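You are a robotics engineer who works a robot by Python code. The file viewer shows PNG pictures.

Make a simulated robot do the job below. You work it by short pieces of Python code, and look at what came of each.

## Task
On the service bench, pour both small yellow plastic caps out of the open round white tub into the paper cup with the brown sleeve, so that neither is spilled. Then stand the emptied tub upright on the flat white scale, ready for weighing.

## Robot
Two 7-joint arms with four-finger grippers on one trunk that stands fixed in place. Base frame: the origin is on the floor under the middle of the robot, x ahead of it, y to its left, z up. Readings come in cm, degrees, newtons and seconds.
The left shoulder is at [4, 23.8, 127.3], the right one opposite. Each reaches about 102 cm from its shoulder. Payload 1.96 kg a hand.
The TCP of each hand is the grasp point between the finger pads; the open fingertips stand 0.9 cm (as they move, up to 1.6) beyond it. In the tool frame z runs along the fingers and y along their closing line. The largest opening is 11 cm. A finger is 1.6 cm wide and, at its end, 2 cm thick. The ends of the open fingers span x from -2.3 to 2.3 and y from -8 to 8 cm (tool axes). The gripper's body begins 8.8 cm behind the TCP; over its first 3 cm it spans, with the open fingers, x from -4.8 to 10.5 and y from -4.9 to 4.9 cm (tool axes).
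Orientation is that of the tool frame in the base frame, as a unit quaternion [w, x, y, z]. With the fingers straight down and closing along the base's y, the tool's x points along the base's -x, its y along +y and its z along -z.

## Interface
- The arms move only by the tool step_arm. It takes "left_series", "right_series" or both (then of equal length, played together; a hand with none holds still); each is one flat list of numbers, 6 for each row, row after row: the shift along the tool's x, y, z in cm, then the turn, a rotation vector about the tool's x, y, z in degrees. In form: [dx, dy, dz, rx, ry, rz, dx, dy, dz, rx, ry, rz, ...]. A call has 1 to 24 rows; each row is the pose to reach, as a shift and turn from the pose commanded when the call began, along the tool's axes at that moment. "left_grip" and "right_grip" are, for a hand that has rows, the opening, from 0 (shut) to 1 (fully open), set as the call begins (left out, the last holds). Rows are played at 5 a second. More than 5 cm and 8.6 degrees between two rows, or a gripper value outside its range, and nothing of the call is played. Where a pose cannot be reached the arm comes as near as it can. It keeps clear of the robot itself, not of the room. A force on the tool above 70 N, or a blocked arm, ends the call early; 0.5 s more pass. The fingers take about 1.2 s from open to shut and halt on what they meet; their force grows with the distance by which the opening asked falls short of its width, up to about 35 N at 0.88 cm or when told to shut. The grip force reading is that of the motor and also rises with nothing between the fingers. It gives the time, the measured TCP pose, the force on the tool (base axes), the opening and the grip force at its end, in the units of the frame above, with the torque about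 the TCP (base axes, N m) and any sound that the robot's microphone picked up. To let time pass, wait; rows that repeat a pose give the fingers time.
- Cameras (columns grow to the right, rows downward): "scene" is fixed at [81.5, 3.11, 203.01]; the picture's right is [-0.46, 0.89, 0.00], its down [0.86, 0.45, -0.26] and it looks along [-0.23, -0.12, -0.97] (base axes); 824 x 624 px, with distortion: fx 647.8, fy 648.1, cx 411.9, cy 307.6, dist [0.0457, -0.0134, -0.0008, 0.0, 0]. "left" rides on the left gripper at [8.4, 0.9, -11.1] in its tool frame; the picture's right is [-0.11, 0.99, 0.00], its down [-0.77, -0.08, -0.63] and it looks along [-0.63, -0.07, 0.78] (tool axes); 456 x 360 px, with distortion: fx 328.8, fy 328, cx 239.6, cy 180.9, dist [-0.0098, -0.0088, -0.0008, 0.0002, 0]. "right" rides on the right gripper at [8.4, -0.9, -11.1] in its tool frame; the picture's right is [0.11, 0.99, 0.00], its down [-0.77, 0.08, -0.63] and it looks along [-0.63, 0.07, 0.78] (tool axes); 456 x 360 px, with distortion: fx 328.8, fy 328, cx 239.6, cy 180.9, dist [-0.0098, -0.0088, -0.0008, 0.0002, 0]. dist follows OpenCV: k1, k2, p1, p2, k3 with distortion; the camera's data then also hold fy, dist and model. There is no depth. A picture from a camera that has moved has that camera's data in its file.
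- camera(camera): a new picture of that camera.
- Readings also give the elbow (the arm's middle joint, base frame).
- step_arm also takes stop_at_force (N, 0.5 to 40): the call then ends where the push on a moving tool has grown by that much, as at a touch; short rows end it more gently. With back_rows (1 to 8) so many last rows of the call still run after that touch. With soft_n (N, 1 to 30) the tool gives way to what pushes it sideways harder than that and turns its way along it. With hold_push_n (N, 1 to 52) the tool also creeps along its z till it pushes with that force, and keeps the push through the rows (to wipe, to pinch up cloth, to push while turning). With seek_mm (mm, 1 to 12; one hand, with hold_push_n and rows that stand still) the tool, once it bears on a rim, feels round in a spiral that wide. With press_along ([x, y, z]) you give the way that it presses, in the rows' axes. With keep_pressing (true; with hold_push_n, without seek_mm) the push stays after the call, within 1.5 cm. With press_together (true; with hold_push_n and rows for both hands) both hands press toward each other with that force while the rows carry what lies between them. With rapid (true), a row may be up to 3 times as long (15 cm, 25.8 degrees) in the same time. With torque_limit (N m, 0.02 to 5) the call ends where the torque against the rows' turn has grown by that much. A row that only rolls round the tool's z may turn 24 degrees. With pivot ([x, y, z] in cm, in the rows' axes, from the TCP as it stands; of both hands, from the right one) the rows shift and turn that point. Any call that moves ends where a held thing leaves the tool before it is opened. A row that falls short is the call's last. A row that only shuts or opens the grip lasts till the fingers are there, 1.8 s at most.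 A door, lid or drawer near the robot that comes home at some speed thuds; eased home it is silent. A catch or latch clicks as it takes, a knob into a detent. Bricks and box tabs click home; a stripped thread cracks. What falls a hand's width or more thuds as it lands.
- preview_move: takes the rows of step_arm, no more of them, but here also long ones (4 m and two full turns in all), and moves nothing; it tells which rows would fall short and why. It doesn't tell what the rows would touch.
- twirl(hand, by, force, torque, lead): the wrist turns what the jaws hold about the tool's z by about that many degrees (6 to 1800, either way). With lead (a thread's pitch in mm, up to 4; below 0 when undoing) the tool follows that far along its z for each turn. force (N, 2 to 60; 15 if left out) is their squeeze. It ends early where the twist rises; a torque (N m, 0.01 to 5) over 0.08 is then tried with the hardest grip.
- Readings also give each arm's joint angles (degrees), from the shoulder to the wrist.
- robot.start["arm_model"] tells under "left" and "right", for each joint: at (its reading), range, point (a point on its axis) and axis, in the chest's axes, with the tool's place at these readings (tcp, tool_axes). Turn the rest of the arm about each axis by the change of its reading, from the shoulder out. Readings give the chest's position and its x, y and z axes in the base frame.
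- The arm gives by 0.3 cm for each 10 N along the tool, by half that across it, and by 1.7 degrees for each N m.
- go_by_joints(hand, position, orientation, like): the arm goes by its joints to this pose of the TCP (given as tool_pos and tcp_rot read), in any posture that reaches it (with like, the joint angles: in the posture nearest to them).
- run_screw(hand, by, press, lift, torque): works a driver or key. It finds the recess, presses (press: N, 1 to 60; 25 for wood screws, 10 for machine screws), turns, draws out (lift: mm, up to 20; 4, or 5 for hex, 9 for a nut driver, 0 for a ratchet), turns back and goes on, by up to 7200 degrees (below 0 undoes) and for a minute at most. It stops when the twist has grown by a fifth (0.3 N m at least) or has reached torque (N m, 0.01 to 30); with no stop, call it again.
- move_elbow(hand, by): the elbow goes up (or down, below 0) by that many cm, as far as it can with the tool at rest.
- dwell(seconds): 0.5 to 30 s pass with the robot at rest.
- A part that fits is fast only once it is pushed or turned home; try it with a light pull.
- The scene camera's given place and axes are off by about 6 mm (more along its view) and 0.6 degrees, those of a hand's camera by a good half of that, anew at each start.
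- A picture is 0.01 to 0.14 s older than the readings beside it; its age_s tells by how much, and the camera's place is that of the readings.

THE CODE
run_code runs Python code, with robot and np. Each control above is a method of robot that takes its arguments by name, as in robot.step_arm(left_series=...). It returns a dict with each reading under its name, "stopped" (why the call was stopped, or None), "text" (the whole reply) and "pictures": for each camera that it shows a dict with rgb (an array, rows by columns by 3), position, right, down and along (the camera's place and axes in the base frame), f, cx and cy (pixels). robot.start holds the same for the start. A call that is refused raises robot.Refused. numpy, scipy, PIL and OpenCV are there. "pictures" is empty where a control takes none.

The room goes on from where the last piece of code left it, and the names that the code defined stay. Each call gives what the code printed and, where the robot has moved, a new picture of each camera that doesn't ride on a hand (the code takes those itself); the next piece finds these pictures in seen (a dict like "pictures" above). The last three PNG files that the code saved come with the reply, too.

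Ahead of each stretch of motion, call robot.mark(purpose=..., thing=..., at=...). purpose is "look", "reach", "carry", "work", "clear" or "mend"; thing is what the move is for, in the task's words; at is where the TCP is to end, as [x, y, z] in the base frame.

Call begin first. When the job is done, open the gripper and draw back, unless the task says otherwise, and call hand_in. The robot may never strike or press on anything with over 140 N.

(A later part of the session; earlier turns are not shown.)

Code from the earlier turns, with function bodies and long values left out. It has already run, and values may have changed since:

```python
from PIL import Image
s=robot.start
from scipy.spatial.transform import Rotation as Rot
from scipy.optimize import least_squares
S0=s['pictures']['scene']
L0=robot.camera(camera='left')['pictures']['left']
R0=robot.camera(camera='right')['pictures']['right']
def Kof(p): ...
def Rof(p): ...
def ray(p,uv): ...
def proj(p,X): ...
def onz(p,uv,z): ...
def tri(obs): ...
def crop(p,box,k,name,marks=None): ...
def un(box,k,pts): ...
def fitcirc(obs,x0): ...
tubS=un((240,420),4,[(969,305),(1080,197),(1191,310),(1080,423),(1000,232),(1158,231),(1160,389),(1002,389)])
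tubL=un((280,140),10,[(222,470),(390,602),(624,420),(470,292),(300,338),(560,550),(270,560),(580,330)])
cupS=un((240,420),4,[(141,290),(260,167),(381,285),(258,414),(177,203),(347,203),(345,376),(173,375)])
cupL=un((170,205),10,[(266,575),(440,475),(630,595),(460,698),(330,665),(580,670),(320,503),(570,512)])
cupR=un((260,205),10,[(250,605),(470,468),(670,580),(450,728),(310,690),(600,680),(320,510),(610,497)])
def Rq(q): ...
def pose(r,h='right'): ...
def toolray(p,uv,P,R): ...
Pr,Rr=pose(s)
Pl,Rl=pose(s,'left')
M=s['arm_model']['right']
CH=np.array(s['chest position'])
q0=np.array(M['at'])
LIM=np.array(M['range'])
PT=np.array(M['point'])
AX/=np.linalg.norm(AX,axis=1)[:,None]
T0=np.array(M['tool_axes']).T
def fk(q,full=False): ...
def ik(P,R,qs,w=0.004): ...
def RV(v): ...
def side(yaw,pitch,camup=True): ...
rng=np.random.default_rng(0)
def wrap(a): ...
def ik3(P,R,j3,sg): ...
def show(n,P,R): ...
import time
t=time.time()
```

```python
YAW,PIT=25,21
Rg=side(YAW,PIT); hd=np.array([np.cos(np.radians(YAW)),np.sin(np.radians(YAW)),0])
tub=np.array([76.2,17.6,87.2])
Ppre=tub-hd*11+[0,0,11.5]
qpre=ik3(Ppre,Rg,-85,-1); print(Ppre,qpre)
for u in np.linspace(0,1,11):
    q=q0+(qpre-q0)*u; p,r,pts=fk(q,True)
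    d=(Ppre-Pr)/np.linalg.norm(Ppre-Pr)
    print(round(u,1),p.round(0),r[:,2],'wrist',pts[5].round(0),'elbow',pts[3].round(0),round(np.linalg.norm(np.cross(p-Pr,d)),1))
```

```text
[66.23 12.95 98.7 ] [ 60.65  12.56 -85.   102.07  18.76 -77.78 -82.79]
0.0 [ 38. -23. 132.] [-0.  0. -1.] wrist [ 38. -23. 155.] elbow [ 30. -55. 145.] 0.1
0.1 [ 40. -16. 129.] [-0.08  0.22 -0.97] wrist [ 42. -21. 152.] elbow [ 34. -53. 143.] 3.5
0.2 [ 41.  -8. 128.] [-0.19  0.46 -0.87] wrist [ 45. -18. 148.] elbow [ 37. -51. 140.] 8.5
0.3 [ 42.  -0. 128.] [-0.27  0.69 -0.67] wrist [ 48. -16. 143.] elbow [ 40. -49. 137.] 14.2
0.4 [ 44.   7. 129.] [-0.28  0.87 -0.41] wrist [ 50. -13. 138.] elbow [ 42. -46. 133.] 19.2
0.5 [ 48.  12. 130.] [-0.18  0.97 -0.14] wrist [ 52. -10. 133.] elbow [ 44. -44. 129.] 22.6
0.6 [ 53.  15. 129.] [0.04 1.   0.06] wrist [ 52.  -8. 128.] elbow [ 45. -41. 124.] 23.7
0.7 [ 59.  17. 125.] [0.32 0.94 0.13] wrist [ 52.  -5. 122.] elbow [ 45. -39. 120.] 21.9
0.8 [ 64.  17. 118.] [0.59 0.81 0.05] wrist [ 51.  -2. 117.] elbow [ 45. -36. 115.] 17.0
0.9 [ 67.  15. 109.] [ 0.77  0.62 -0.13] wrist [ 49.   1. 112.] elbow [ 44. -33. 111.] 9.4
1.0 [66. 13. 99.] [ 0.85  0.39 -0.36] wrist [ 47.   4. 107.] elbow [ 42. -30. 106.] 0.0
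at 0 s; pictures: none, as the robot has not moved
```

```python
from scipy.spatial import cKDTree
def handcloud(op=11.):
    pts=[]
    for z in np.linspace(-8.8,1.2,15):
        yi=2.2+(op/2-2.2)*(z+8.8)/8.8
        for x in (-2.3,-1.5,-.7,.7,1.5,2.3):
            for y in (yi,yi+1.1,yi+2.3):
                pts+= [(x,y,z),(x,-y,z)]
    for z in (-8.8,-11,-14):
        for x in np.linspace(-4.8,10.5,7):
            for y in (-4.9,0,4.9): pts.append((x,y,z))
    for z in (-10.5,-14):
        for y in (-2,2): pts.append((-7.5,y,z))
    for z in (-17,-20,-23,-26):
        for a in np.radians(range(0,360,45)): pts.append((5*np.cos(a),5*np.sin(a),z))
    return np.array(pts)
HC=handcloud(); tl=cKDTree(HC@Rl.T+Pl)
def chk(P,R,j3):
    qe=ik3(P,R,j3,-1); d=(P-Pr)/np.linalg.norm(P-Pr); dm=99;dv=0
    for u in np.linspace(0,1,41):
        p,r=fk(q0+(qe-q0)*u); dm=min(dm,tl.query(HC@r.T+p)[0].min()); dv=max(dv,np.linalg.norm(np.cross(p-Pr,d)))
    return qe.round(0),round(dm,1),round(dv,1)
for P,y in (([66.2,13,98.7],25),([68,13.5,98.7],25),([66,14,98.7],15),([67,11,98.7],35),([66,8,102],20),([65,4,105],15),([68,9,100],20)):
    for j3 in (-70,-85,-105): print(P,y,j3,chk(np.array(P,float),side(y,PIT),j3))
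# small box on the back of the gripper
for uv in [(530,425),(672,505),(600,615),(460,535)]:
    o,d=toolray(S0,un((570,0),5,[uv])[0],Pl,Rl); print(uv,o,d)
def tri2(rs):
    A=np.zeros((3,3));b=np.zeros(3)
    for o,d in rs:
        Mx=np.eye(3)-np.outer(d,d);A+=Mx;b+=Mx@o
    return np.linalg.solve(A,b)
for a,b in [((530,425),(250,62)),((672,505),(380,145)),((600,615),(392,280)),((790,615),(600,285))]:
    print(tri2([toolray(S0,un((570,0),5,[a])[0],Pl,Rl),toolray(S0,un((300,0),6,[b])[0],Pr,Rr)]))
```

```text
[66.2, 13, 98.7] 25 -70 (array([  49.,   10.,  -70.,  102.,   16.,  -76., -100.]), np.float64(2.5), np.float64(25.6))
[66.2, 13, 98.7] 25 -85 (array([ 61.,  12., -85., 102.,  19., -78., -83.]), np.float64(2.8), np.float64(23.7))
[66.2, 13, 98.7] 25 -105 (array([  76.,   11., -105.,  102.,   22.,  -79.,  -61.]), np.float64(2.4), np.float64(21.6))
[68, 13.5, 98.7] 25 -70 (array([  50.,    9.,  -70.,   99.,   16.,  -74., -100.]), np.float64(3.0), np.float64(25.8))
[68, 13.5, 98.7] 25 -85 (array([ 62.,  12., -85.,  99.,  19., -75., -84.]), np.float64(3.3), np.float64(23.7))
[68, 13.5, 98.7] 25 -105 (array([  77.,   10., -105.,   99.,   22.,  -75.,  -62.]), np.float64(2.9), np.float64(21.5))
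[66, 14, 98.7] 15 -70 (array([ 48.,   4., -70.,  99.,  13., -90., -90.]), np.float64(1.7), np.float64(27.2))
[66, 14, 98.7] 15 -85 (array([ 60.,   7., -85.,  99.,  21., -93., -73.]), np.float64(2.1), np.float64(25.5))
[66, 14, 98.7] 15 -105 (array([  76.,    5., -105.,   99.,   31.,  -94.,  -52.]), np.float64(1.5), np.float64(23.7))
[67, 11, 98.7] 35 -70 (array([  51.,   16.,  -70.,  103.,   21.,  -61., -111.]), np.float64(2.9), np.float64(24.2))
[67, 11, 98.7] 35 -85 (array([ 62.,  19., -85., 103.,  18., -60., -94.]), np.float64(4.3), np.float64(21.9))
[67, 11, 98.7] 35 -105 (array([  77.,   17., -105.,  103.,   14.,  -60.,  -71.]), np.float64(3.9), np.float64(19.3))
[66, 8, 102] 20 -70 (array([ 52.,  14., -70., 109.,  21., -86., -93.]), np.float64(1.5), np.float64(26.7))
[66, 8, 102] 20 -85 (array([ 64.,  17., -85., 109.,  25., -87., -77.]), np.float64(1.6), np.float64(25.0))
[66, 8, 102] 20 -105 (array([  80.,   16., -105.,  109.,   28.,  -87.,  -57.]), np.float64(1.4), np.float64(23.2))
[65, 4, 105] 15 -70 (array([ 54.,  17., -70., 115.,  27., -97., -86.]), np.float64(0.8), np.float64(27.7))
[65, 4, 105] 15 -85 (array([ 67.,  20., -85., 115.,  31., -98., -70.]), np.float64(0.9), np.float64(26.2))
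[65, 4, 105] 15 -105 (array([  83.,   19., -105.,  115.,   35.,  -96.,  -51.]), np.float64(0.6), np.float64(24.7))
[68, 9, 100] 20 -70 (array([ 51.,  13., -70., 104.,  18., -81., -95.]), np.float64(2.8), np.float64(26.7))
[68, 9, 100] 20 -85 (array([ 63.,  15., -85., 104.,  21., -82., -79.]), np.float64(2.9), np.float64(24.8))
[68, 9, 100] 20 -105 (array([  78.,   14., -105.,  104.,   25.,  -82.,  -59.]), np.float64(2.4), np.float64(22.9))
(530, 425) [-46.79   0.5  -65.27] [ 0.63 -0.03  0.78]
(672, 505) [-46.79   0.5  -65.27] [0.63 0.02 0.78]
(600, 615) [-46.79   0.5  -65.27] [0.6  0.02 0.8 ]
(460, 535) [-46.79   0.5  -65.27] [ 0.6  -0.02  0.8 ]
[ -4.95  -1.19 -13.04]
[ -4.96   1.69 -13.16]
[ -5.23   1.87 -10.05]
[-2.84  4.74 -9.65]
at 0 s; pictures: none, as the robot has not moved
```

```python
for y,back,up in ((40,11,11.5),(45,11,11.5),(50,11,11.5),(45,13,13),(50,14,14)):
    h=np.array([np.cos(np.radians(y)),np.sin(np.radians(y)),0]); P=tub-h*back+[0,0,up]
    for j3 in (-85,-95,-105): print(P,y,j3,chk(P,side(y,25),j3))
```

```text
[67.77 10.53 98.7 ] 40 -85 (array([  65.,   20.,  -85.,  101.,   27.,  -54., -104.]), np.float64(3.9), np.float64(22.3))
[67.77 10.53 98.7 ] 40 -95 (array([ 72.,  20., -95., 101.,  23., -52., -92.]), np.float64(5.0), np.float64(20.8))
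[67.77 10.53 98.7 ] 40 -105 (array([  79.,   19., -105.,  101.,   19.,  -50.,  -80.]), np.float64(4.6), np.float64(19.3))
[68.42  9.82 98.7 ] 45 -85 (array([  66.,   22.,  -85.,   99.,   30.,  -45., -112.]), np.float64(3.5), np.float64(21.9))
[68.42  9.82 98.7 ] 45 -95 (array([  73.,   22.,  -95.,   99.,   24.,  -42., -100.]), np.float64(5.3), np.float64(20.1))
[68.42  9.82 98.7 ] 45 -105 (array([  80.,   21., -105.,   99.,   18.,  -40.,  -86.]), np.float64(5.6), np.float64(18.3))
[69.13  9.17 98.7 ] 50 -85 (array([  67.,   23.,  -85.,   96.,   36.,  -36., -124.]), np.float64(2.7), np.float64(21.8))
[69.13  9.17 98.7 ] 50 -95 (array([  73.,   23.,  -95.,   96.,   28.,  -33., -110.]), np.float64(4.9), np.float64(19.7))
[69.13  9.17 98.7 ] 50 -105 (array([  80.,   22., -105.,   96.,   18.,  -30.,  -94.]), np.float64(6.6), np.float64(17.5))
[ 67.01   8.41 100.2 ] 45 -85 (array([  67.,   24.,  -85.,  103.,   31.,  -47., -111.]), np.float64(2.9), np.float64(21.8))
[ 67.01   8.41 100.2 ] 45 -95 (array([ 74.,  24., -95., 103.,  25., -44., -99.]), np.float64(4.8), np.float64(20.1))
[ 67.01   8.41 100.2 ] 45 -105 (array([  81.,   23., -105.,  103.,   19.,  -43.,  -86.]), np.float64(5.3), np.float64(18.5))
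[ 67.2    6.88 101.2 ] 50 -85 (array([  68.,   27.,  -85.,  103.,   37.,  -40., -121.]), np.float64(1.9), np.float64(21.5))
[ 67.2    6.88 101.2 ] 50 -95 (array([  75.,   27.,  -95.,  103.,   30.,  -36., -109.]), np.float64(4.0), np.float64(19.7))
[ 67.2    6.88 101.2 ] 50 -105 (array([  82.,   26., -105.,  103.,   20.,  -33.,  -94.]), np.float64(6.3), np.float64(17.8))
at 0 s; pictures: none, as the robot has not moved
```

```python
YAW=42; hd=np.array([np.cos(np.radians(YAW)),np.sin(np.radians(YAW)),0])
Ppre=tub-hd*10.5+[0,0,11.0]; Rpre=side(YAW,26)
qpre=ik3(Ppre,Rpre,-106,-1); print(qpre,chk(Ppre,Rpre,-106))
def quat(R):
    q=Rot.from_matrix(R).as_quat(); return [float(q[3]),float(q[0]),float(q[1]),float(q[2])]
robot.mark(purpose='reach',thing='open round white tub',at=[float(v) for v in (tub-hd*1+[0,0,3.5])])
try:
    r=robot.go_by_joints(hand='right',position=Ppre.tolist(),orientation=quat(Rpre),like=qpre.tolist())
    print(r['text'])
    r1=robot.camera(camera='right'); R1=r1['pictures']['right']
    Image.fromarray(R1['rgb']).resize((1368,1080),Image.BICUBIC).save('a.png')
except robot.Refused as e: print('refused',e)
```

```text
[  80.17   18.83 -106.     98.73   19.43  -45.43  -82.64] (array([  80.,   19., -106.,   99.,   19.,  -45.,  -83.]), np.float64(5.0), np.float64(19.0))
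clock: 5.2
left_tool_pos: [35.09, 10.08, 137.83]
left_tcp_rot: [-0.001, 0.08, 0.997, 0.0]
left_ft_force: [-0.7, -0.5, -0.2]
left_torque: [-0.03, -0.02, -0.02]
left_opening: 11.0
left_grip_force: 0.0
left_joint angles: [125.9, 30.2, -75.8, 116.7, -92.0, 127.3, -139.1]
left_elbow: [35.7, 43.47, 151.58]
right_tool_pos: [68.42, 10.57, 98.01]
right_tcp_rot: [-0.19, 0.791, 0.304, 0.496]
right_ft_force: [-0.8, 0.0, -1.1]
right_torque: [0.03, -0.04, 0.01]
right_opening: 10.99
right_grip_force: 0.2
right_joint angles: [80.4, 18.7, -106.5, 98.7, 18.7, -45.2, -81.9]
right_elbow: [45.99, -34.92, 118.97]
chest position: [-0.04, 0.0, 127.29]
chest axes: [[1.0, 0.0, 0.0], [0.0, 1.0, 0.0], [0.0, 0.0, 1.0]]
at 5 s; pictures: scene, a.png
```

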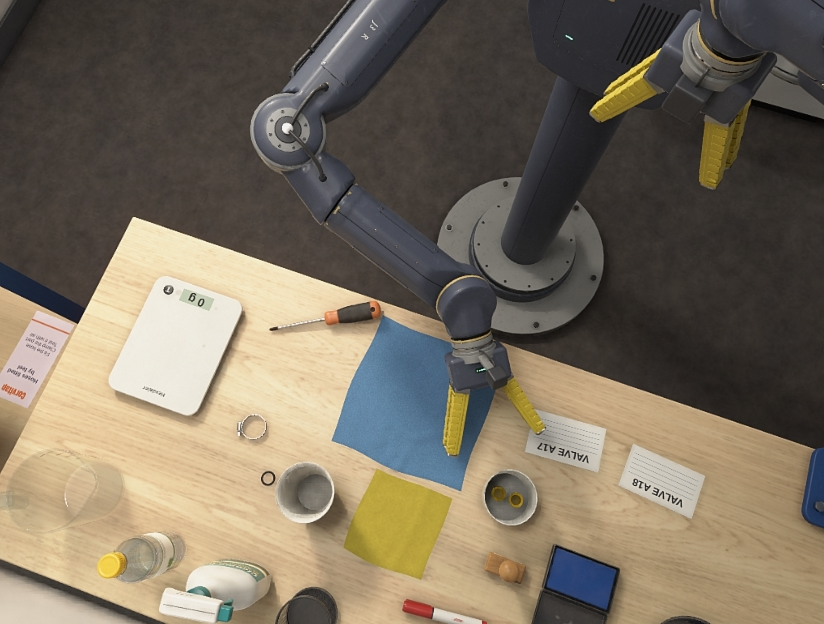

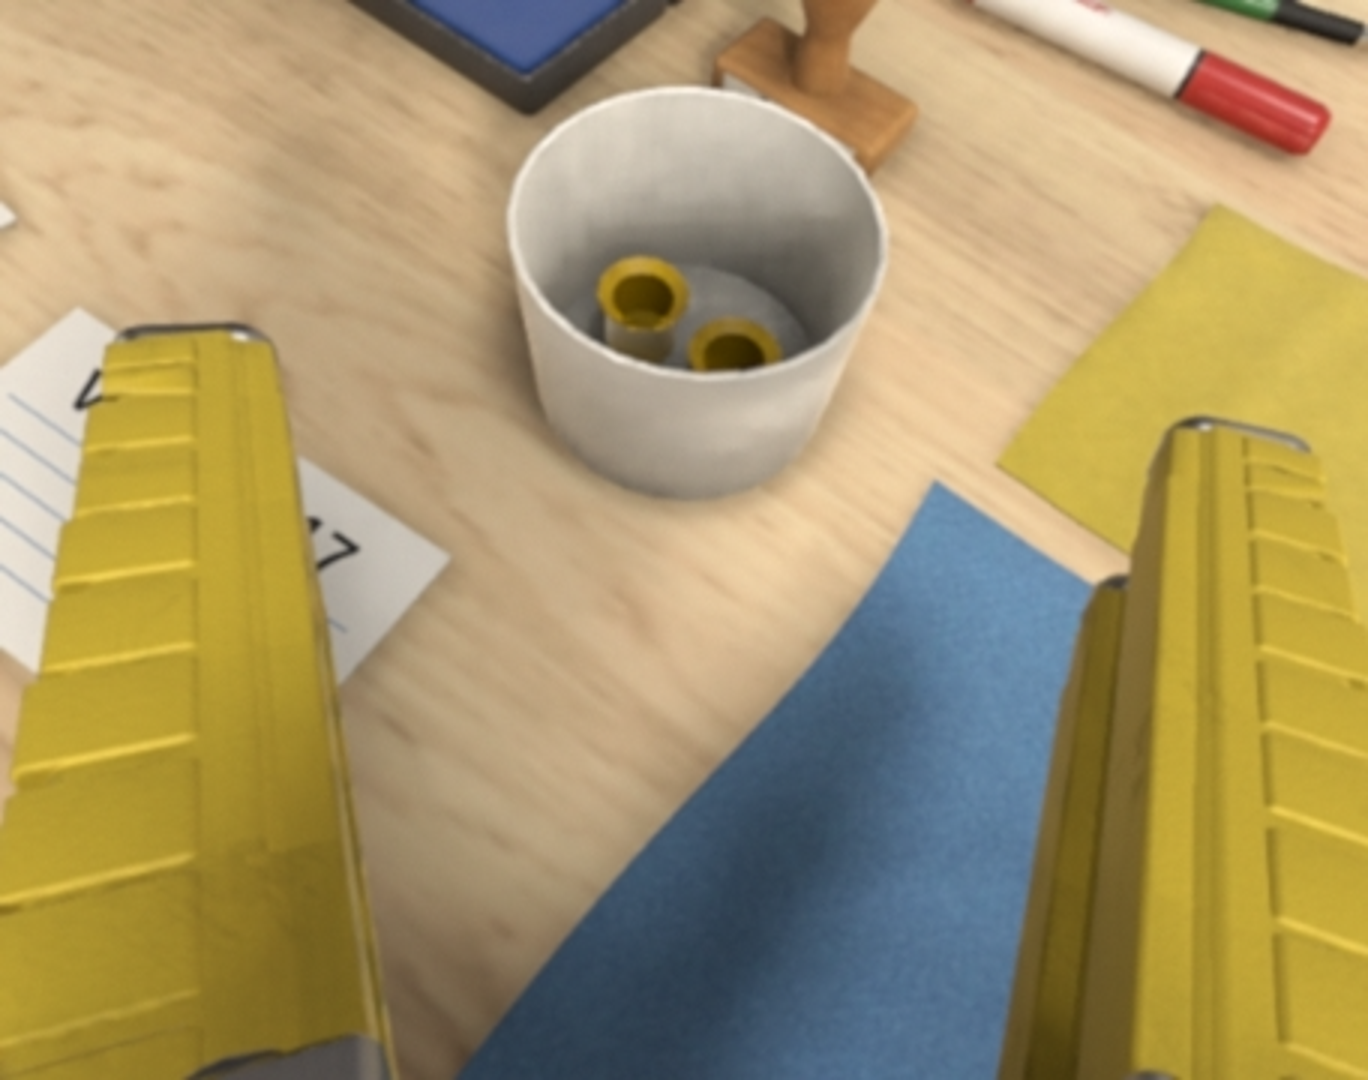

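```python
S1=seen['scene']; P1,Rt1=pose(r1)
u3=lambda pts: un((0,0),3,pts)
uS=lambda pts: un((240,420),4,pts)
u2=lambda pts: un((0,0),2,pts)
def adj(p,v,Rt=None):
    Rt=np.eye(3) if Rt is None else Rt
    q=dict(p); q['position']=np.array(p['position'])+Rt@v[:3]
    Rn=RV(Rt@v[3:])@Rof(p); q['right'],q['down'],q['along']=Rn.T; return q
views={'S':(S0,0,None),'L0':(L0,1,Rl),'R0':(R0,2,Rr),'R1':(R1,2,Rt1)}
PTS={
'b1':(0.1,{'S':(505.5,360.3),'L0':u2([(511,193)])[0],'R0':u3([(1257,259)])[0]}),
'b2':(0.1,{'S':uS([(367,83)])[0],'L0':un((170,205),10,[(305,52)])[0],'R0':u3([(878,606)])[0]}),
'b3':(0.1,{'S':uS([(886,286)])[0],'L0':un((280,140),10,[(95,440)])[0],'R1':u3([(935,480)])[0]}),
'y1':(0.1,{'S':uS([(850,316)])[0],'L0':un((280,140),10,[(78,498)])[0],'R1':u3([(998,464)])[0]}),
'y2':(0.1,{'S':uS([(725,638)])[0],'L0':un((280,140),10,[(197,862)])[0],'R1':u3([(1219,204)])[0]}),
'y3':(0.1,{'S':uS([(414,511)])[0],'L0':un((170,205),10,[(815,338)])[0],'R0':un((260,205),10,[(700,365)])[0]}),
'lab':(0.03,{'S':uS([(1141,127)])[0],'L0':u2([(625,281)])[0],'R1':u3([(453,558)])[0]}),
'oring':(0.15,{'S':uS([(112,234)])[0],'L0':un((170,205),10,[(209,351)])[0],'R0':un((260,205),10,[(47,295)])[0]}),
'btn':(None,{'S':un((90,255),5,[(392,174)])[0],'R0':un((90,145),8,[(152,288)])[0]}),
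'd1':(None,{'S':un((90,255),5,[(623,217)])[0],'R0':un((90,145),8,[(445,200)])[0]}),
'd2':(None,{'S':un((90,255),5,[(596,280)])[0],'R0':un((90,145),8,[(476,270)])[0]}),
'spot':(None,{'S':un((90,255),5,[(569,455)])[0],'R0':un((90,145),8,[(619,431)])[0]}),
}
CIR={'tub':{'S':tubS,'L0':tubL,'R1':u3([(508,225),(690,86),(888,245),(700,378),(560,125),(830,133),(560,323),(830,340)])},
     'cup':{'S':cupS,'L0':cupL,'R0':cupR}}
def bundle():
    names=list(PTS)
    X0=[tri([(views[k][0],uv) for k,uv in PTS[n][1].items()])[0] for n in names]
    x0=np.r_[np.zeros(18),87.1,76.2,17.6,93.5,4.4,90.5,-11.5,98.6,4.5,np.ravel(X0)]
    def cams(x): return {k:adj(p,x[6*i:6*i+6],Rt) for k,(p,i,Rt) in views.items()}
    def f(x):
        C=cams(x); r=list(x[:6]/[.4,.4,.7,.4,.4,.4])+list(x[6:18]/.22)
        for j,n in enumerate(names):
            X=x[27+3*j:30+3*j]
            if PTS[n][0] is not None: r.append((X[2]-x[18]-PTS[n][0])/.07)
            for k,uv in PTS[n][1].items(): r+=list((proj(C[k],X)[0]-uv)/(.8 if k[1:] not in('','0') else .5))
        for j,n in enumerate(CIR):
            v=x[19+4*j:23+4*j]
            for k,pts in CIR[n].items():
                for uv in pts:
                    X=onz(C[k],uv,v[2]); r.append((np.hypot(*(X-v[:3])[:2])-v[3])/(np.linalg.norm(X-C[k]['position'])/C[k]['f']*.9))
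        return np.array(r)
    o=least_squares(f,x0); x=o.x; sd=np.sqrt(np.diag(np.linalg.inv(o.jac.T@o.jac)))
    print('rms',np.sqrt(np.mean(o.fun**2)),'\ncams',x[:18].reshape(3,6),'\nbench',x[18],sd[18],'\ntub',x[19:23],sd[19:23],'\ncup',x[23:27],sd[23:27])
    for j,n in enumerate(names): print(n,x[27+3*j:30+3*j])
    return x,cams(x)
xb,C=bundle()
base=np.array([onz(C['R1'],uv,xb[18]) for uv in u3([(690,499),(610,480),(770,477),(570,448),(800,448)])])
print(np.hypot(*(base[:,:2]-xb[19:21]).T))
for uv in [(272,345),(1175,435),(105,345),(1310,455),(375,1040),(1135,1075)]:
    o,d=toolray(C['R1'],u3([uv])[0],P1,Rt1); print(o+d*(2-o[0])/d[0])
crop(S1,(420,330,570,540),6,'a.png',proj(C['S'],np.array([[2,5.9,.7],[2,-5.9,.7],[0,0,0],[2.3,2.3,-8.5],[2.3,-2.3,-8.5]])@Rt1.T+P1))
```

```text
Traceback (most recent call last):
  File "code12", line 2, in <module>
    S1=seen['scene']; P1,Rt1=pose(r1)
                             ~~~~^^^^
  File "code5", line 3, in pose
    def pose(r,h='right'): return np.array(r[h+'_tool_pos'],float),Rq(r[h+'_tcp_rot'])
                                           ~^^^^^^^^^^^^^^^
KeyError: 'right_tool_pos'
at 5 s; pictures: none, as the robot has not moved
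```

```python
S1=seen['scene']; P1,Rt1=pose(r); last=r
u3=lambda pts: un((0,0),3,pts)
uS=lambda pts: un((240,420),4,pts)
u2=lambda pts: un((0,0),2,pts)
def adj(p,v,Rt=None):
    Rt=np.eye(3) if Rt is None else Rt
    q=dict(p); q['position']=np.array(p['position'])+Rt@v[:3]
    Rn=RV(Rt@v[3:])@Rof(p); q['right'],q['down'],q['along']=Rn.T; return q
views={'S':(S0,0,None),'L0':(L0,1,Rl),'R0':(R0,2,Rr),'R1':(R1,2,Rt1)}
PTS={
'b1':(0.1,{'S':(505.5,360.3),'L0':u2([(511,193)])[0],'R0':u3([(1257,259)])[0]}),
'b2':(0.1,{'S':uS([(367,83)])[0],'L0':un((170,205),10,[(305,52)])[0],'R0':u3([(878,606)])[0]}),
'b3':(0.1,{'S':uS([(886,286)])[0],'L0':un((280,140),10,[(95,440)])[0],'R1':u3([(935,480)])[0]}),
'y1':(0.1,{'S':uS([(850,316)])[0],'L0':un((280,140),10,[(78,498)])[0],'R1':u3([(998,464)])[0]}),
'y2':(0.1,{'S':uS([(725,638)])[0],'L0':un((280,140),10,[(197,862)])[0],'R1':u3([(1219,204)])[0]}),
'y3':(0.1,{'S':uS([(414,511)])[0],'L0':un((170,205),10,[(815,338)])[0],'R0':un((260,205),10,[(700,365)])[0]}),
'lab':(0.03,{'S':uS([(1141,127)])[0],'L0':u2([(625,281)])[0],'R1':u3([(453,558)])[0]}),
'oring':(0.15,{'S':uS([(112,234)])[0],'L0':un((170,205),10,[(209,351)])[0],'R0':un((260,205),10,[(47,295)])[0]}),
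'btn':(None,{'S':un((90,255),5,[(392,174)])[0],'R0':un((90,145),8,[(152,288)])[0]}),
'd1':(None,{'S':un((90,255),5,[(623,217)])[0],'R0':un((90,145),8,[(445,200)])[0]}),
'd2':(None,{'S':un((90,255),5,[(596,280)])[0],'R0':un((90,145),8,[(476,270)])[0]}),
'spot':(None,{'S':un((90,255),5,[(569,455)])[0],'R0':un((90,145),8,[(619,431)])[0]}),
}
CIR={'tub':{'S':tubS,'L0':tubL,'R1':u3([(508,225),(690,86),(888,245),(700,378),(560,125),(830,133),(560,323),(830,340)])},
     'cup':{'S':cupS,'L0':cupL,'R0':cupR}}
def bundle():
    names=list(PTS)
    X0=[tri([(views[k][0],uv) for k,uv in PTS[n][1].items()])[0] for n in names]
    x0=np.r_[np.zeros(18),87.1,76.2,17.6,93.5,4.4,90.5,-11.5,98.6,4.5,np.ravel(X0)]
    def cams(x): return {k:adj(p,x[6*i:6*i+6],Rt) for k,(p,i,Rt) in views.items()}
    def f(x):
        C=cams(x); r=list(x[:6]/[.4,.4,.7,.4,.4,.4])+list(x[6:18]/.22)
        for j,n in enumerate(names):
            X=x[27+3*j:30+3*j]
            if PTS[n][0] is not None: r.append((X[2]-x[18]-PTS[n][0])/.07)
            for k,uv in PTS[n][1].items(): r+=list((proj(C[k],X)[0]-uv)/(.8 if k[1:] not in('','0') else .5))
        for j,n in enumerate(CIR):
            v=x[19+4*j:23+4*j]
            for k,pts in CIR[n].items():
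                for uv in pts:
                    X=onz(C[k],uv,v[2]); r.append((np.hypot(*(X-v[:3])[:2])-v[3])/(np.linalg.norm(X-C[k]['position'])/C[k]['f']*.9))
        return np.array(r)
    o=least_squares(f,x0); x=o.x; sd=np.sqrt(np.diag(np.linalg.inv(o.jac.T@o.jac)))
    print('rms',np.sqrt(np.mean(o.fun**2)),'\ncams',x[:18].reshape(3,6),'\nbench',x[18],sd[18],'\ntub',x[19:23],sd[19:23],'\ncup',x[23:27],sd[23:27])
    for j,n in enumerate(names): print(n,x[27+3*j:30+3*j])
    return x,cams(x)
xb,C=bundle()
base=np.array([onz(C['R1'],uv,xb[18]) for uv in u3([(690,499),(610,480),(770,477),(570,448),(800,448)])])
print(np.hypot(*(base[:,:2]-xb[19:21]).T))
for uv in [(272,345),(1175,435),(105,345),(1310,455),(375,1040),(1135,1075)]:
    o,d=toolray(C['R1'],u3([uv])[0],P1,Rt1); print(o+d*(2-o[0])/d[0])
crop(S1,(420,330,570,540),6,'a.png',proj(C['S'],np.array([[2,5.9,.7],[2,-5.9,.7],[0,0,0],[2.3,2.3,-8.5],[2.3,-2.3,-8.5]])@Rt1.T+P1))
```

```text
rms 0.49075741789052557 
cams [[-0.1   0.04 -0.51 -0.42  0.24 -0.46]
 [ 0.15  0.01 -0.06  0.06  0.08 -0.06]
 [ 0.05  0.23  0.09  0.    0.22 -0.03]] 
bench 87.46623939045814 0.2542046137553457 
tub [75.9  17.53 93.49  4.31] [0.17 0.13 0.22 0.04] 
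cup [ 89.86 -11.49  98.76   4.54] [0.23 0.1  0.23 0.04]
b1 [54.62  7.75 87.55]
b2 [ 81.27 -13.31  87.56]
b3 [78.57 10.45 87.57]
y1 [80.34  9.62 87.55]
y2 [93.98 10.61 87.57]
y3 [95.55 -3.12 87.56]
lab [67.64 17.37 87.52]
oring [ 91.73 -19.87  87.62]
btn [ 71.2  -52.39  89.67]
d1 [ 68.79 -44.1   89.66]
d2 [ 71.22 -43.84  89.46]
spot [ 77.14 -41.28  89.35]
[3.99 4.01 3.98 3.99 3.92]
[ 2.   -5.84  0.83]
[2.   6.42 0.74]
[ 2.   -7.78  0.43]
[2.   8.31 0.55]
[ 2.   -2.16 -7.94]
[ 2.    2.91 -7.93]
at 5 s; pictures: a.png
```

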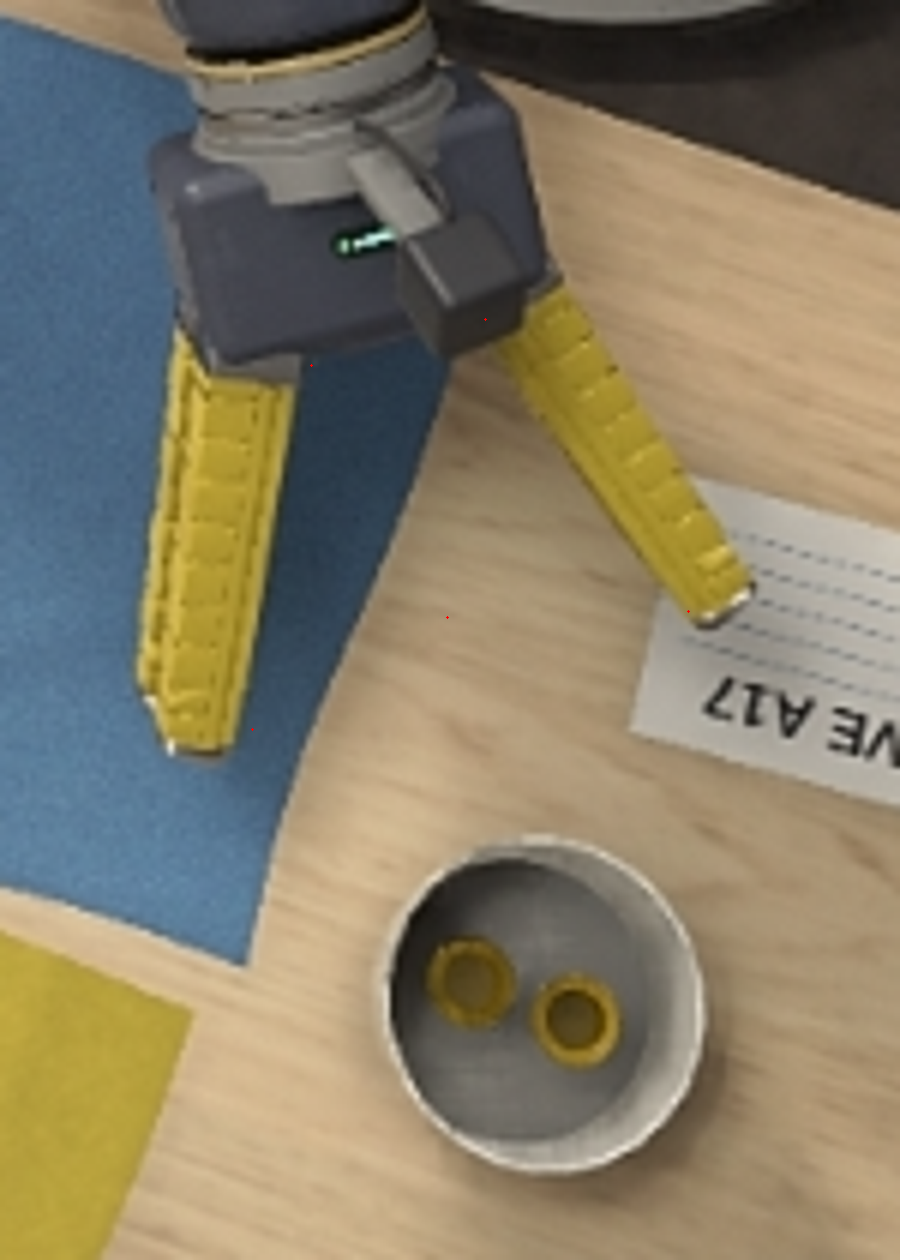

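```python
# finger features: (view, P, R, sign, feature index, uv)
FING=[('R1',P1,Rt1,-1,0,u3([(272,345)])[0]),('R1',P1,Rt1,1,0,u3([(1170,435)])[0]),
      ('R1',P1,Rt1,-1,1,u3([(105,345)])[0]),('R1',P1,Rt1,1,1,u3([(1320,457)])[0]),
      ('R1',P1,Rt1,-1,2,u3([(192,738)])[0]),('R1',P1,Rt1,1,2,u3([(1268,808)])[0]),
      ('L0',Pl,Rl,1,0,u2([(777,222)])[0]),('L0',Pl,Rl,-1,0,u2([(195,280)])[0]),
      ('L0',Pl,Rl,1,1,u2([(885,222)])[0]),('L0',Pl,Rl,-1,1,u2([(94,293)])[0]),
      ('S',P1,Rt1,1,0,un((420,330),6,[(235,748)])[0]),('S',P1,Rt1,-1,0,un((420,330),6,[(692,620)])[0]),
      ('S',P1,Rt1,1,1,un((420,330),6,[(160,740)])[0]),('S',P1,Rt1,-1,1,un((420,330),6,[(755,580)])[0])]
def bundle():
    names=list(PTS)
    X0=[tri([(views[k][0],uv) for k,uv in PTS[n][1].items()])[0] for n in names]
    x0=np.r_[np.zeros(18),87.1,76.2,17.6,93.5,4.4,90.5,-11.5,98.6,4.5,np.ravel(X0),2,6,.8,2,8,.4,2.3,4,-6]
    def cams(x): return {k:adj(p,x[6*i:6*i+6],Rt) for k,(p,i,Rt) in views.items()}
    def f(x):
        C=cams(x); r=list(x[:6]/[.4,.4,.7,.4,.4,.4])+list(x[6:18]/.22)
        for j,n in enumerate(names):
            X=x[27+3*j:30+3*j]
            if PTS[n][0] is not None: r.append((X[2]-x[18]-PTS[n][0])/.07)
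            for k,uv in PTS[n][1].items(): r+=list((proj(C[k],X)[0]-uv)/(.8 if k[1:] not in('','0') else .5))
        for j,n in enumerate(CIR):
            v=x[19+4*j:23+4*j]
            for k,pts in CIR[n].items():
                for uv in pts:
                    X=onz(C[k],uv,v[2]); r.append((np.hypot(*(X-v[:3])[:2])-v[3])/(np.linalg.norm(X-C[k]['position'])/C[k]['f']*.9))
        F=x[-9:].reshape(3,3); r.append((F[2,0]-2.3)/.5)
        for k,P,R,sg,i,uv in FING: r+=list((proj(C[k],P+R@(F[i]*[1,sg,1]))[0]-uv)/(.7 if k=='S' else 2.))
        return np.array(r)
    o=least_squares(f,x0); x=o.x; sd=np.sqrt(np.diag(np.linalg.inv(o.jac.T@o.jac)))
    print('rms',np.sqrt(np.mean(o.fun**2)),'\ncams',x[:18].reshape(3,6),'\nbench',x[18],sd[18],'\ntub',x[19:23],sd[19:23],'\ncup',x[23:27],sd[23:27],'\nfing',x[-9:])
    for j,n in enumerate(names): print(n,x[27+3*j:30+3*j])
    return x,cams(x)
xb,C=bundle()
base=np.array([onz(C['R1'],uv,xb[18]) for uv in u3([(690,499),(610,480),(770,477),(570,448),(800,448)])])
print(np.hypot(*(base[:,:2]-xb[19:21]).T))
```

```text
rms 0.5257568485720041 
cams [[-0.22  0.09 -0.37 -0.39  0.26 -0.46]
 [ 0.37 -0.08 -0.23 -0.04  0.11 -0.11]
 [ 0.02 -0.12  0.02 -0.23  0.34 -0.22]] 
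bench 87.54387110559176 0.18478071429630144 
tub [75.71 17.65 93.55  4.31] [0.12 0.1  0.16 0.03] 
cup [ 89.7  -11.42  98.82   4.54] [0.17 0.09 0.19 0.04] 
fing [ 1.81  6.23  1.04  2.07  8.01  0.27  2.23  4.4  -5.87]
b1 [54.44  7.81 87.62]
b2 [ 81.1  -13.22  87.64]
b3 [78.39 10.57 87.65]
y1 [80.16  9.73 87.63]
y2 [93.83 10.72 87.66]
y3 [95.38 -3.01 87.64]
lab [67.46 17.48 87.6 ]
oring [ 91.55 -19.77  87.7 ]
btn [ 71.03 -52.26  89.79]
d1 [ 68.62 -43.99  89.79]
d2 [ 71.05 -43.74  89.58]
spot [ 76.96 -41.18  89.44]
[3.99 4.01 3.98 3.98 3.93]
at 5 s; pictures: none, as the robot has not moved
```

```python
from scipy.spatial.transform import Slerp
BZ=87.55; tub=np.array([75.72,17.65,BZ]); cup=np.array([89.7,-11.42,98.82])
def rows(poses,P,R):
    out=[]
    for p,r_ in poses: out+=list(R.T@(p-P))+list(np.degrees(Rot.from_matrix(R.T@r_).as_rotvec()))
    return [float(round(v,3)) for v in out]
def bez(cp,u):
    cp=[np.array(c,float) for c in cp]
    while len(cp)>1: cp=[a*(1-u)+b*u for a,b in zip(cp,cp[1:])]
    return cp[0]
def sm(u): u=np.clip(u,0,1); return u*u*(3-2*u)
def slerp(A,B,u): return A@Rot.from_rotvec(u*Rot.from_matrix(A.T@B).as_rotvec()).as_matrix()
def brief(r): print({k:r[k] for k in r if k.startswith('right') or k in('stopped','clock')}); print([l for l in r['text'].split('\n') if not l.startswith(('left','right','chest','clock'))])
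def snap(name='a.png',k=3):
    p=robot.camera(camera='right')['pictures']['right']; Image.fromarray(p['rgb']).resize((456*k,360*k),Image.BICUBIC).save(name); return p
Rg=side(YAW,19); Pg=tub-hd*0.5+[0,0,3.25]
path=[(bez([P1,P1+hd*2+[0,0,-4],Pg-hd*5+[0,0,.8],Pg],sm(u)),slerp(Rt1,Rg,sm(u*1.2))) for u in np.linspace(0,1,11)[1:]]
rw=rows(path,P1,Rt1)
print(robot.preview_move(right_series=rw)['text'])
robot.mark(purpose='reach',thing='open round white tub',at=Pg.tolist())
last=robot.step_arm(right_series=rw); brief(last); print(Pg,quat(Rg))
R2=snap()
```

```text
every row is in reach
{'stopped': None, 'clock': 7.5, 'right_tool_pos': [75.25, 17.33, 90.94], 'right_tcp_rot': [-0.208, 0.761, 0.291, 0.541], 'right_ft_force': [-0.3, 0.9, -0.1], 'right_torque': [0.02, 0.02, 0.0], 'right_opening': 10.99, 'right_grip_force': 0.0, 'right_joint angles': [67.9, 7.2, -99.8, 71.5, -3.6, -29.6, -80.1], 'right_elbow': [44.88, -26.03, 110.33], "right joints allow a turn about the tool's z of": [190.0, -160.0]}
[]
[75.35 17.32 90.8 ] [-0.2081053275330248, 0.760042312845083, 0.2917529090063634, 0.5421329130608048]
at 8 s; pictures: scene, a.png
```

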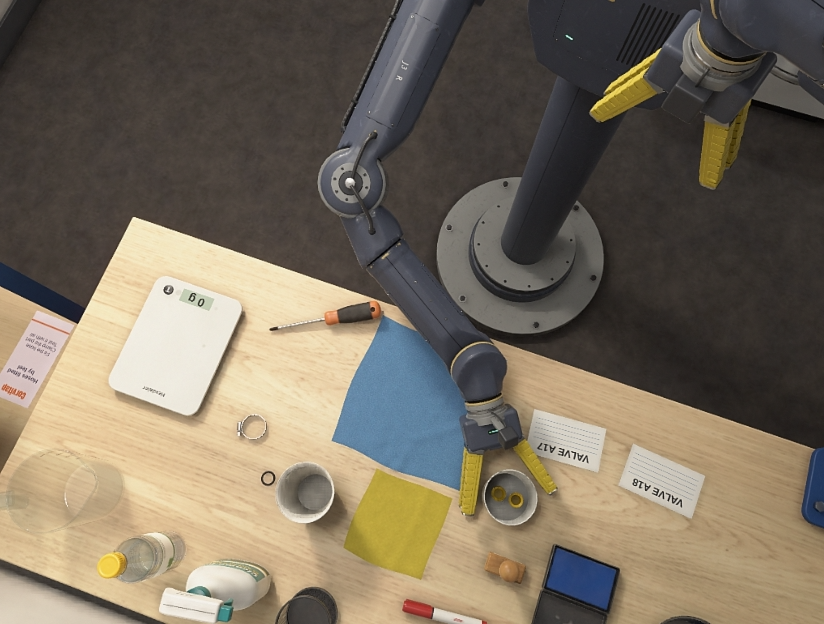

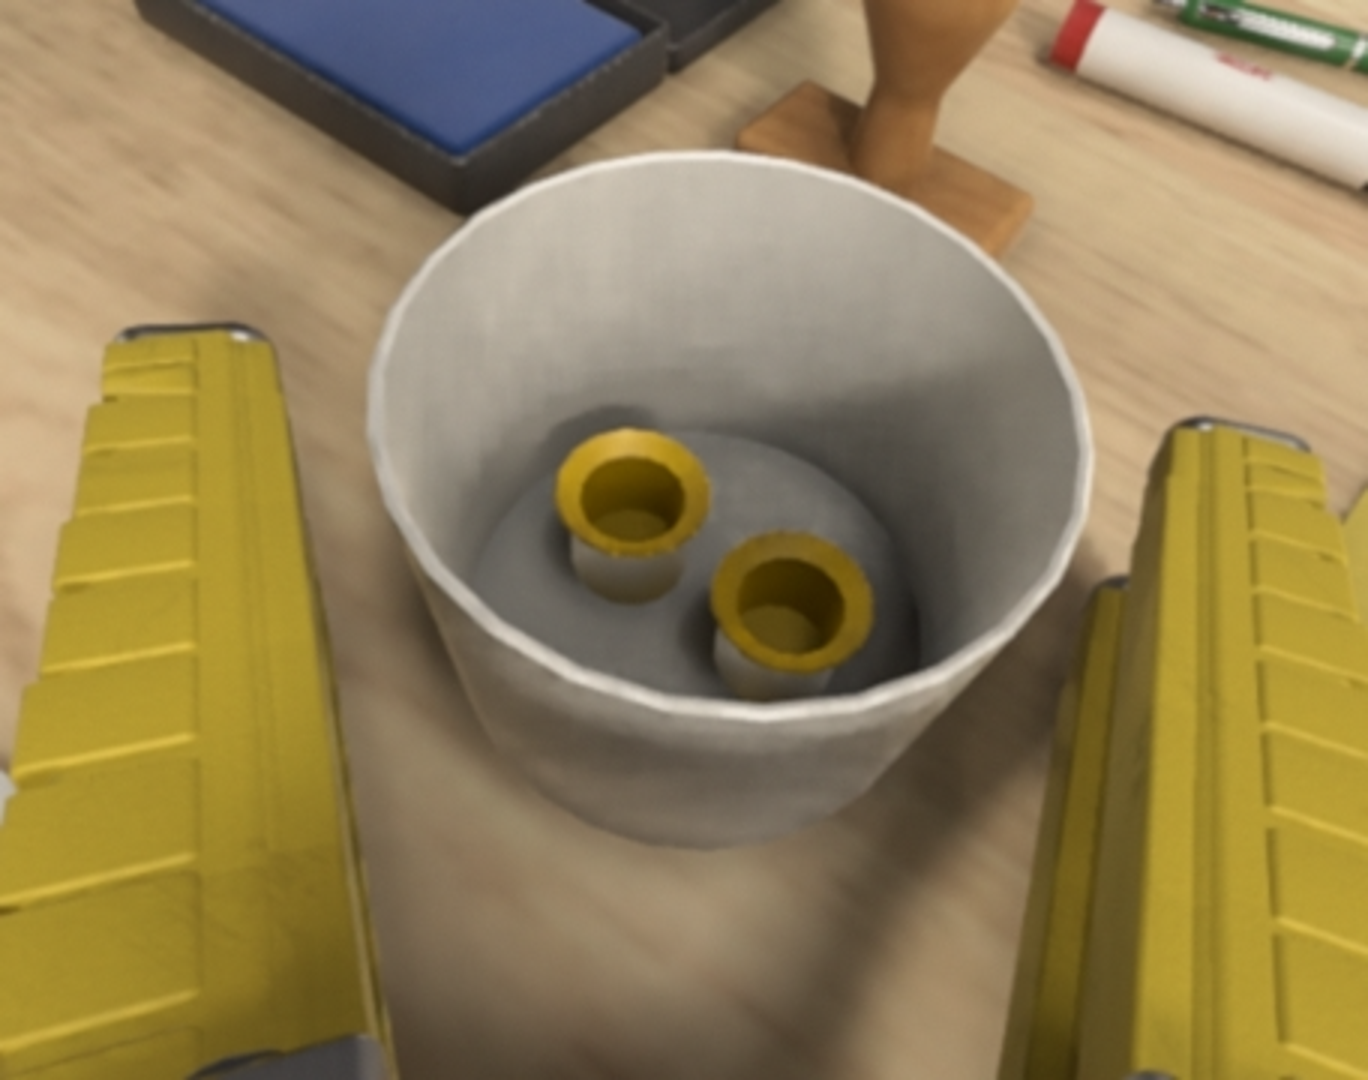

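```python
P2,Rt2=pose(last)
views['R2']=(R2,2,Rt2)
CIR['tub']['R2']=u3([(367,420),(700,150),(1094,455),(765,723),(470,215),(990,250),(490,635),(1010,640)])
PTS['st1']=(None,{'R1':u3([(918,108)])[0],'R2':u3([(1034,201)])[0]})
PTS['st2']=(None,{'R1':u3([(768,17)])[0],'R2':u3([(807,81)])[0]})
xb,C=bundle()
robot.mark(purpose='reach',thing='open round white tub',at=P2.tolist())
last=robot.step_arm(right_series=[0,0,0,0,0,0],right_grip=8.45/11); brief(last)
R3=snap()
```

```text
rms 0.5887633239769273 
cams [[-0.27  0.22 -0.51 -0.45  0.25 -0.36]
 [ 0.35 -0.08 -0.14  0.01  0.07 -0.17]
 [ 0.02 -0.1   0.17 -0.18  0.2  -0.31]] 
bench 87.57539678779399 0.16837892552001632 
tub [75.6  17.59 93.63  4.29] [0.09 0.07 0.13 0.03] 
cup [ 89.69 -11.37  98.86   4.54] [0.15 0.08 0.18 0.04] 
fing [ 1.84  6.18  1.03  2.08  7.95  0.28  2.36  4.3  -5.85]
b1 [54.46  7.76 87.64]
b2 [ 81.12 -13.2   87.67]
b3 [78.37 10.58 87.68]
y1 [80.14  9.74 87.66]
y2 [93.77 10.75 87.68]
y3 [95.36 -2.97 87.67]
lab [67.48 17.44 87.63]
oring [ 91.57 -19.72  87.74]
btn [ 71.13 -52.19  89.86]
d1 [ 68.71 -43.94  89.84]
d2 [ 71.13 -43.68  89.64]
spot [ 77.03 -41.12  89.51]
st1 [87.36 19.21 89.18]
st2 [86.83 25.24 88.99]
{'stopped': None, 'clock': 8.5, 'right_tool_pos': [75.23, 17.32, 90.94], 'right_tcp_rot': [-0.208, 0.761, 0.291, 0.541], 'right_ft_force': [-0.2, 0.7, -0.7], 'right_mean force': [-0.25, -0.07, 0.09], 'right_torque': [-0.01, 0.02, 0.0], 'right_opening': 8.54, 'right_grip_force': 2.1, 'right_joint angles': [67.9, 7.2, -99.8, 71.5, -3.5, -29.7, -80.1], 'right_elbow': [44.81, -26.03, 109.96], "right joints allow a turn about the tool's z of": [190.0, -160.0]}
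[]
at 9 s; pictures: scene, a.png
```

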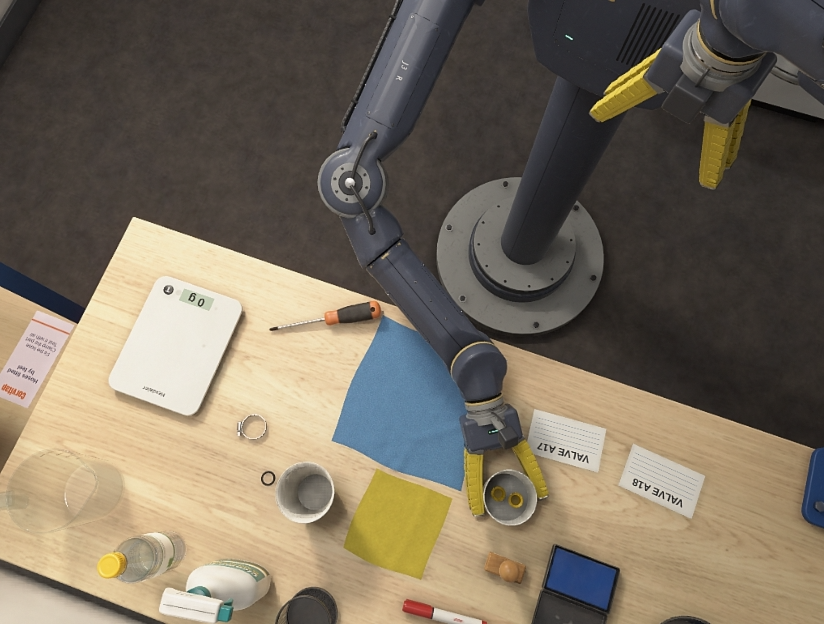

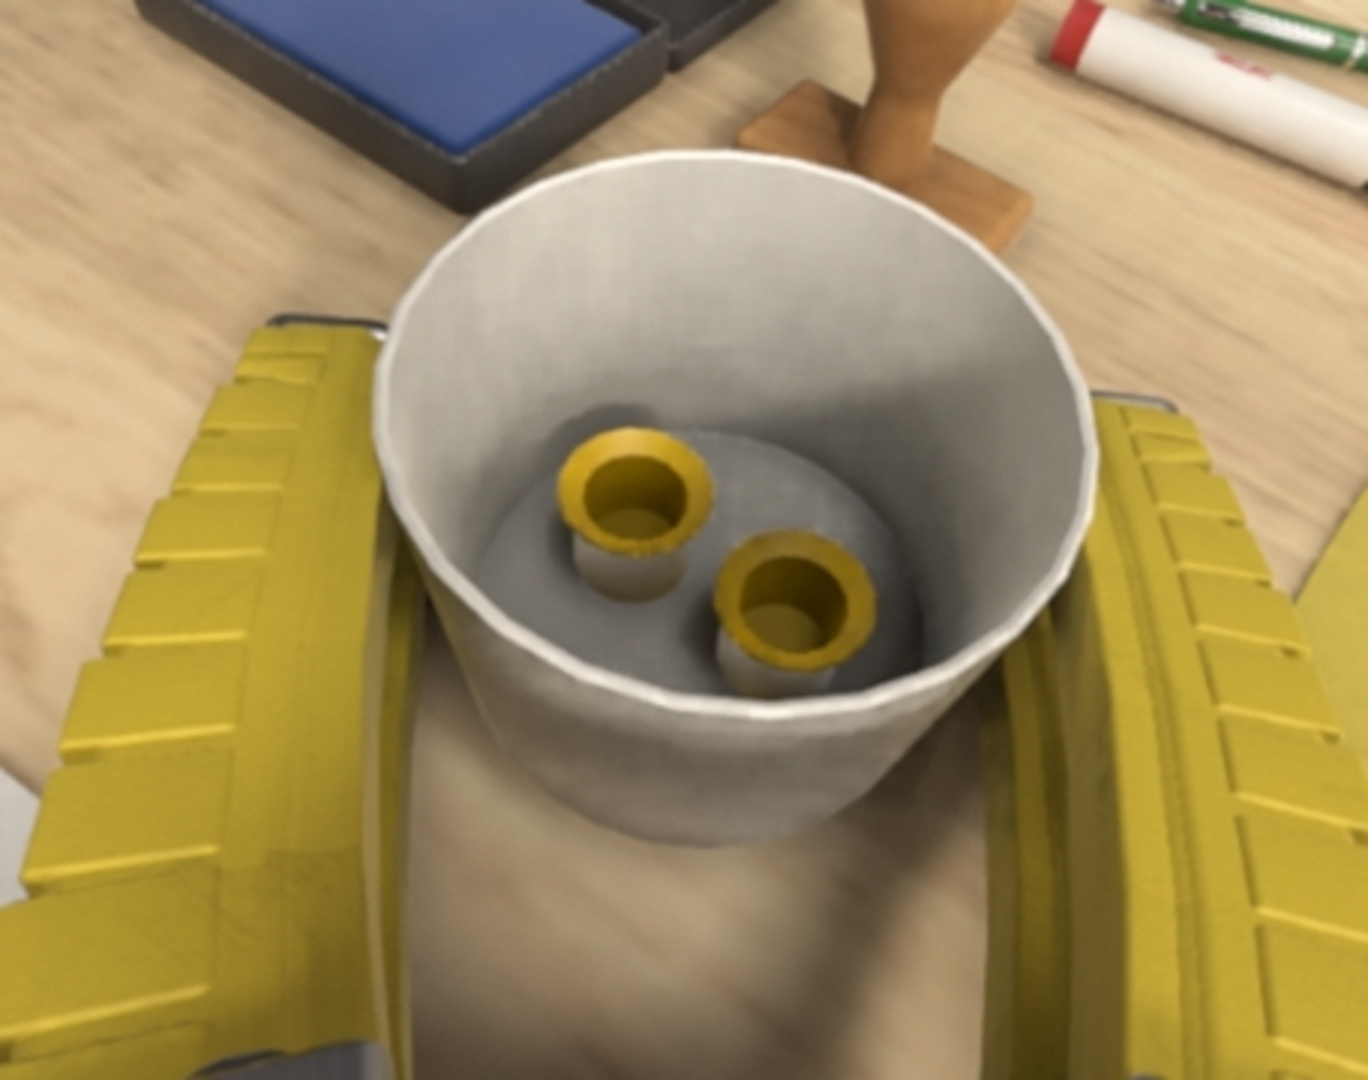

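```python
last=robot.step_arm(right_series=[0,0,0,0,0,0],right_grip=7.7/11); brief(last)
R3=snap()
```

```text
{'stopped': None, 'clock': 9.4, 'right_tool_pos': [75.23, 17.32, 90.92], 'right_tcp_rot': [-0.208, 0.761, 0.291, 0.541], 'right_ft_force': [-0.1, 0.4, 0.7], 'right_mean force': [0.03, 0.06, 0.02], 'right_torque': [0.0, 0.0, -0.05], 'right_opening': 8.54, 'right_grip_force': 24.9, 'right_joint angles': [67.9, 7.2, -99.8, 71.5, -3.5, -29.7, -80.1], 'right_elbow': [44.81, -26.03, 109.96], "right joints allow a turn about the tool's z of": [190.0, -160.0]}
[]
at 9 s; pictures: scene, a.png
```

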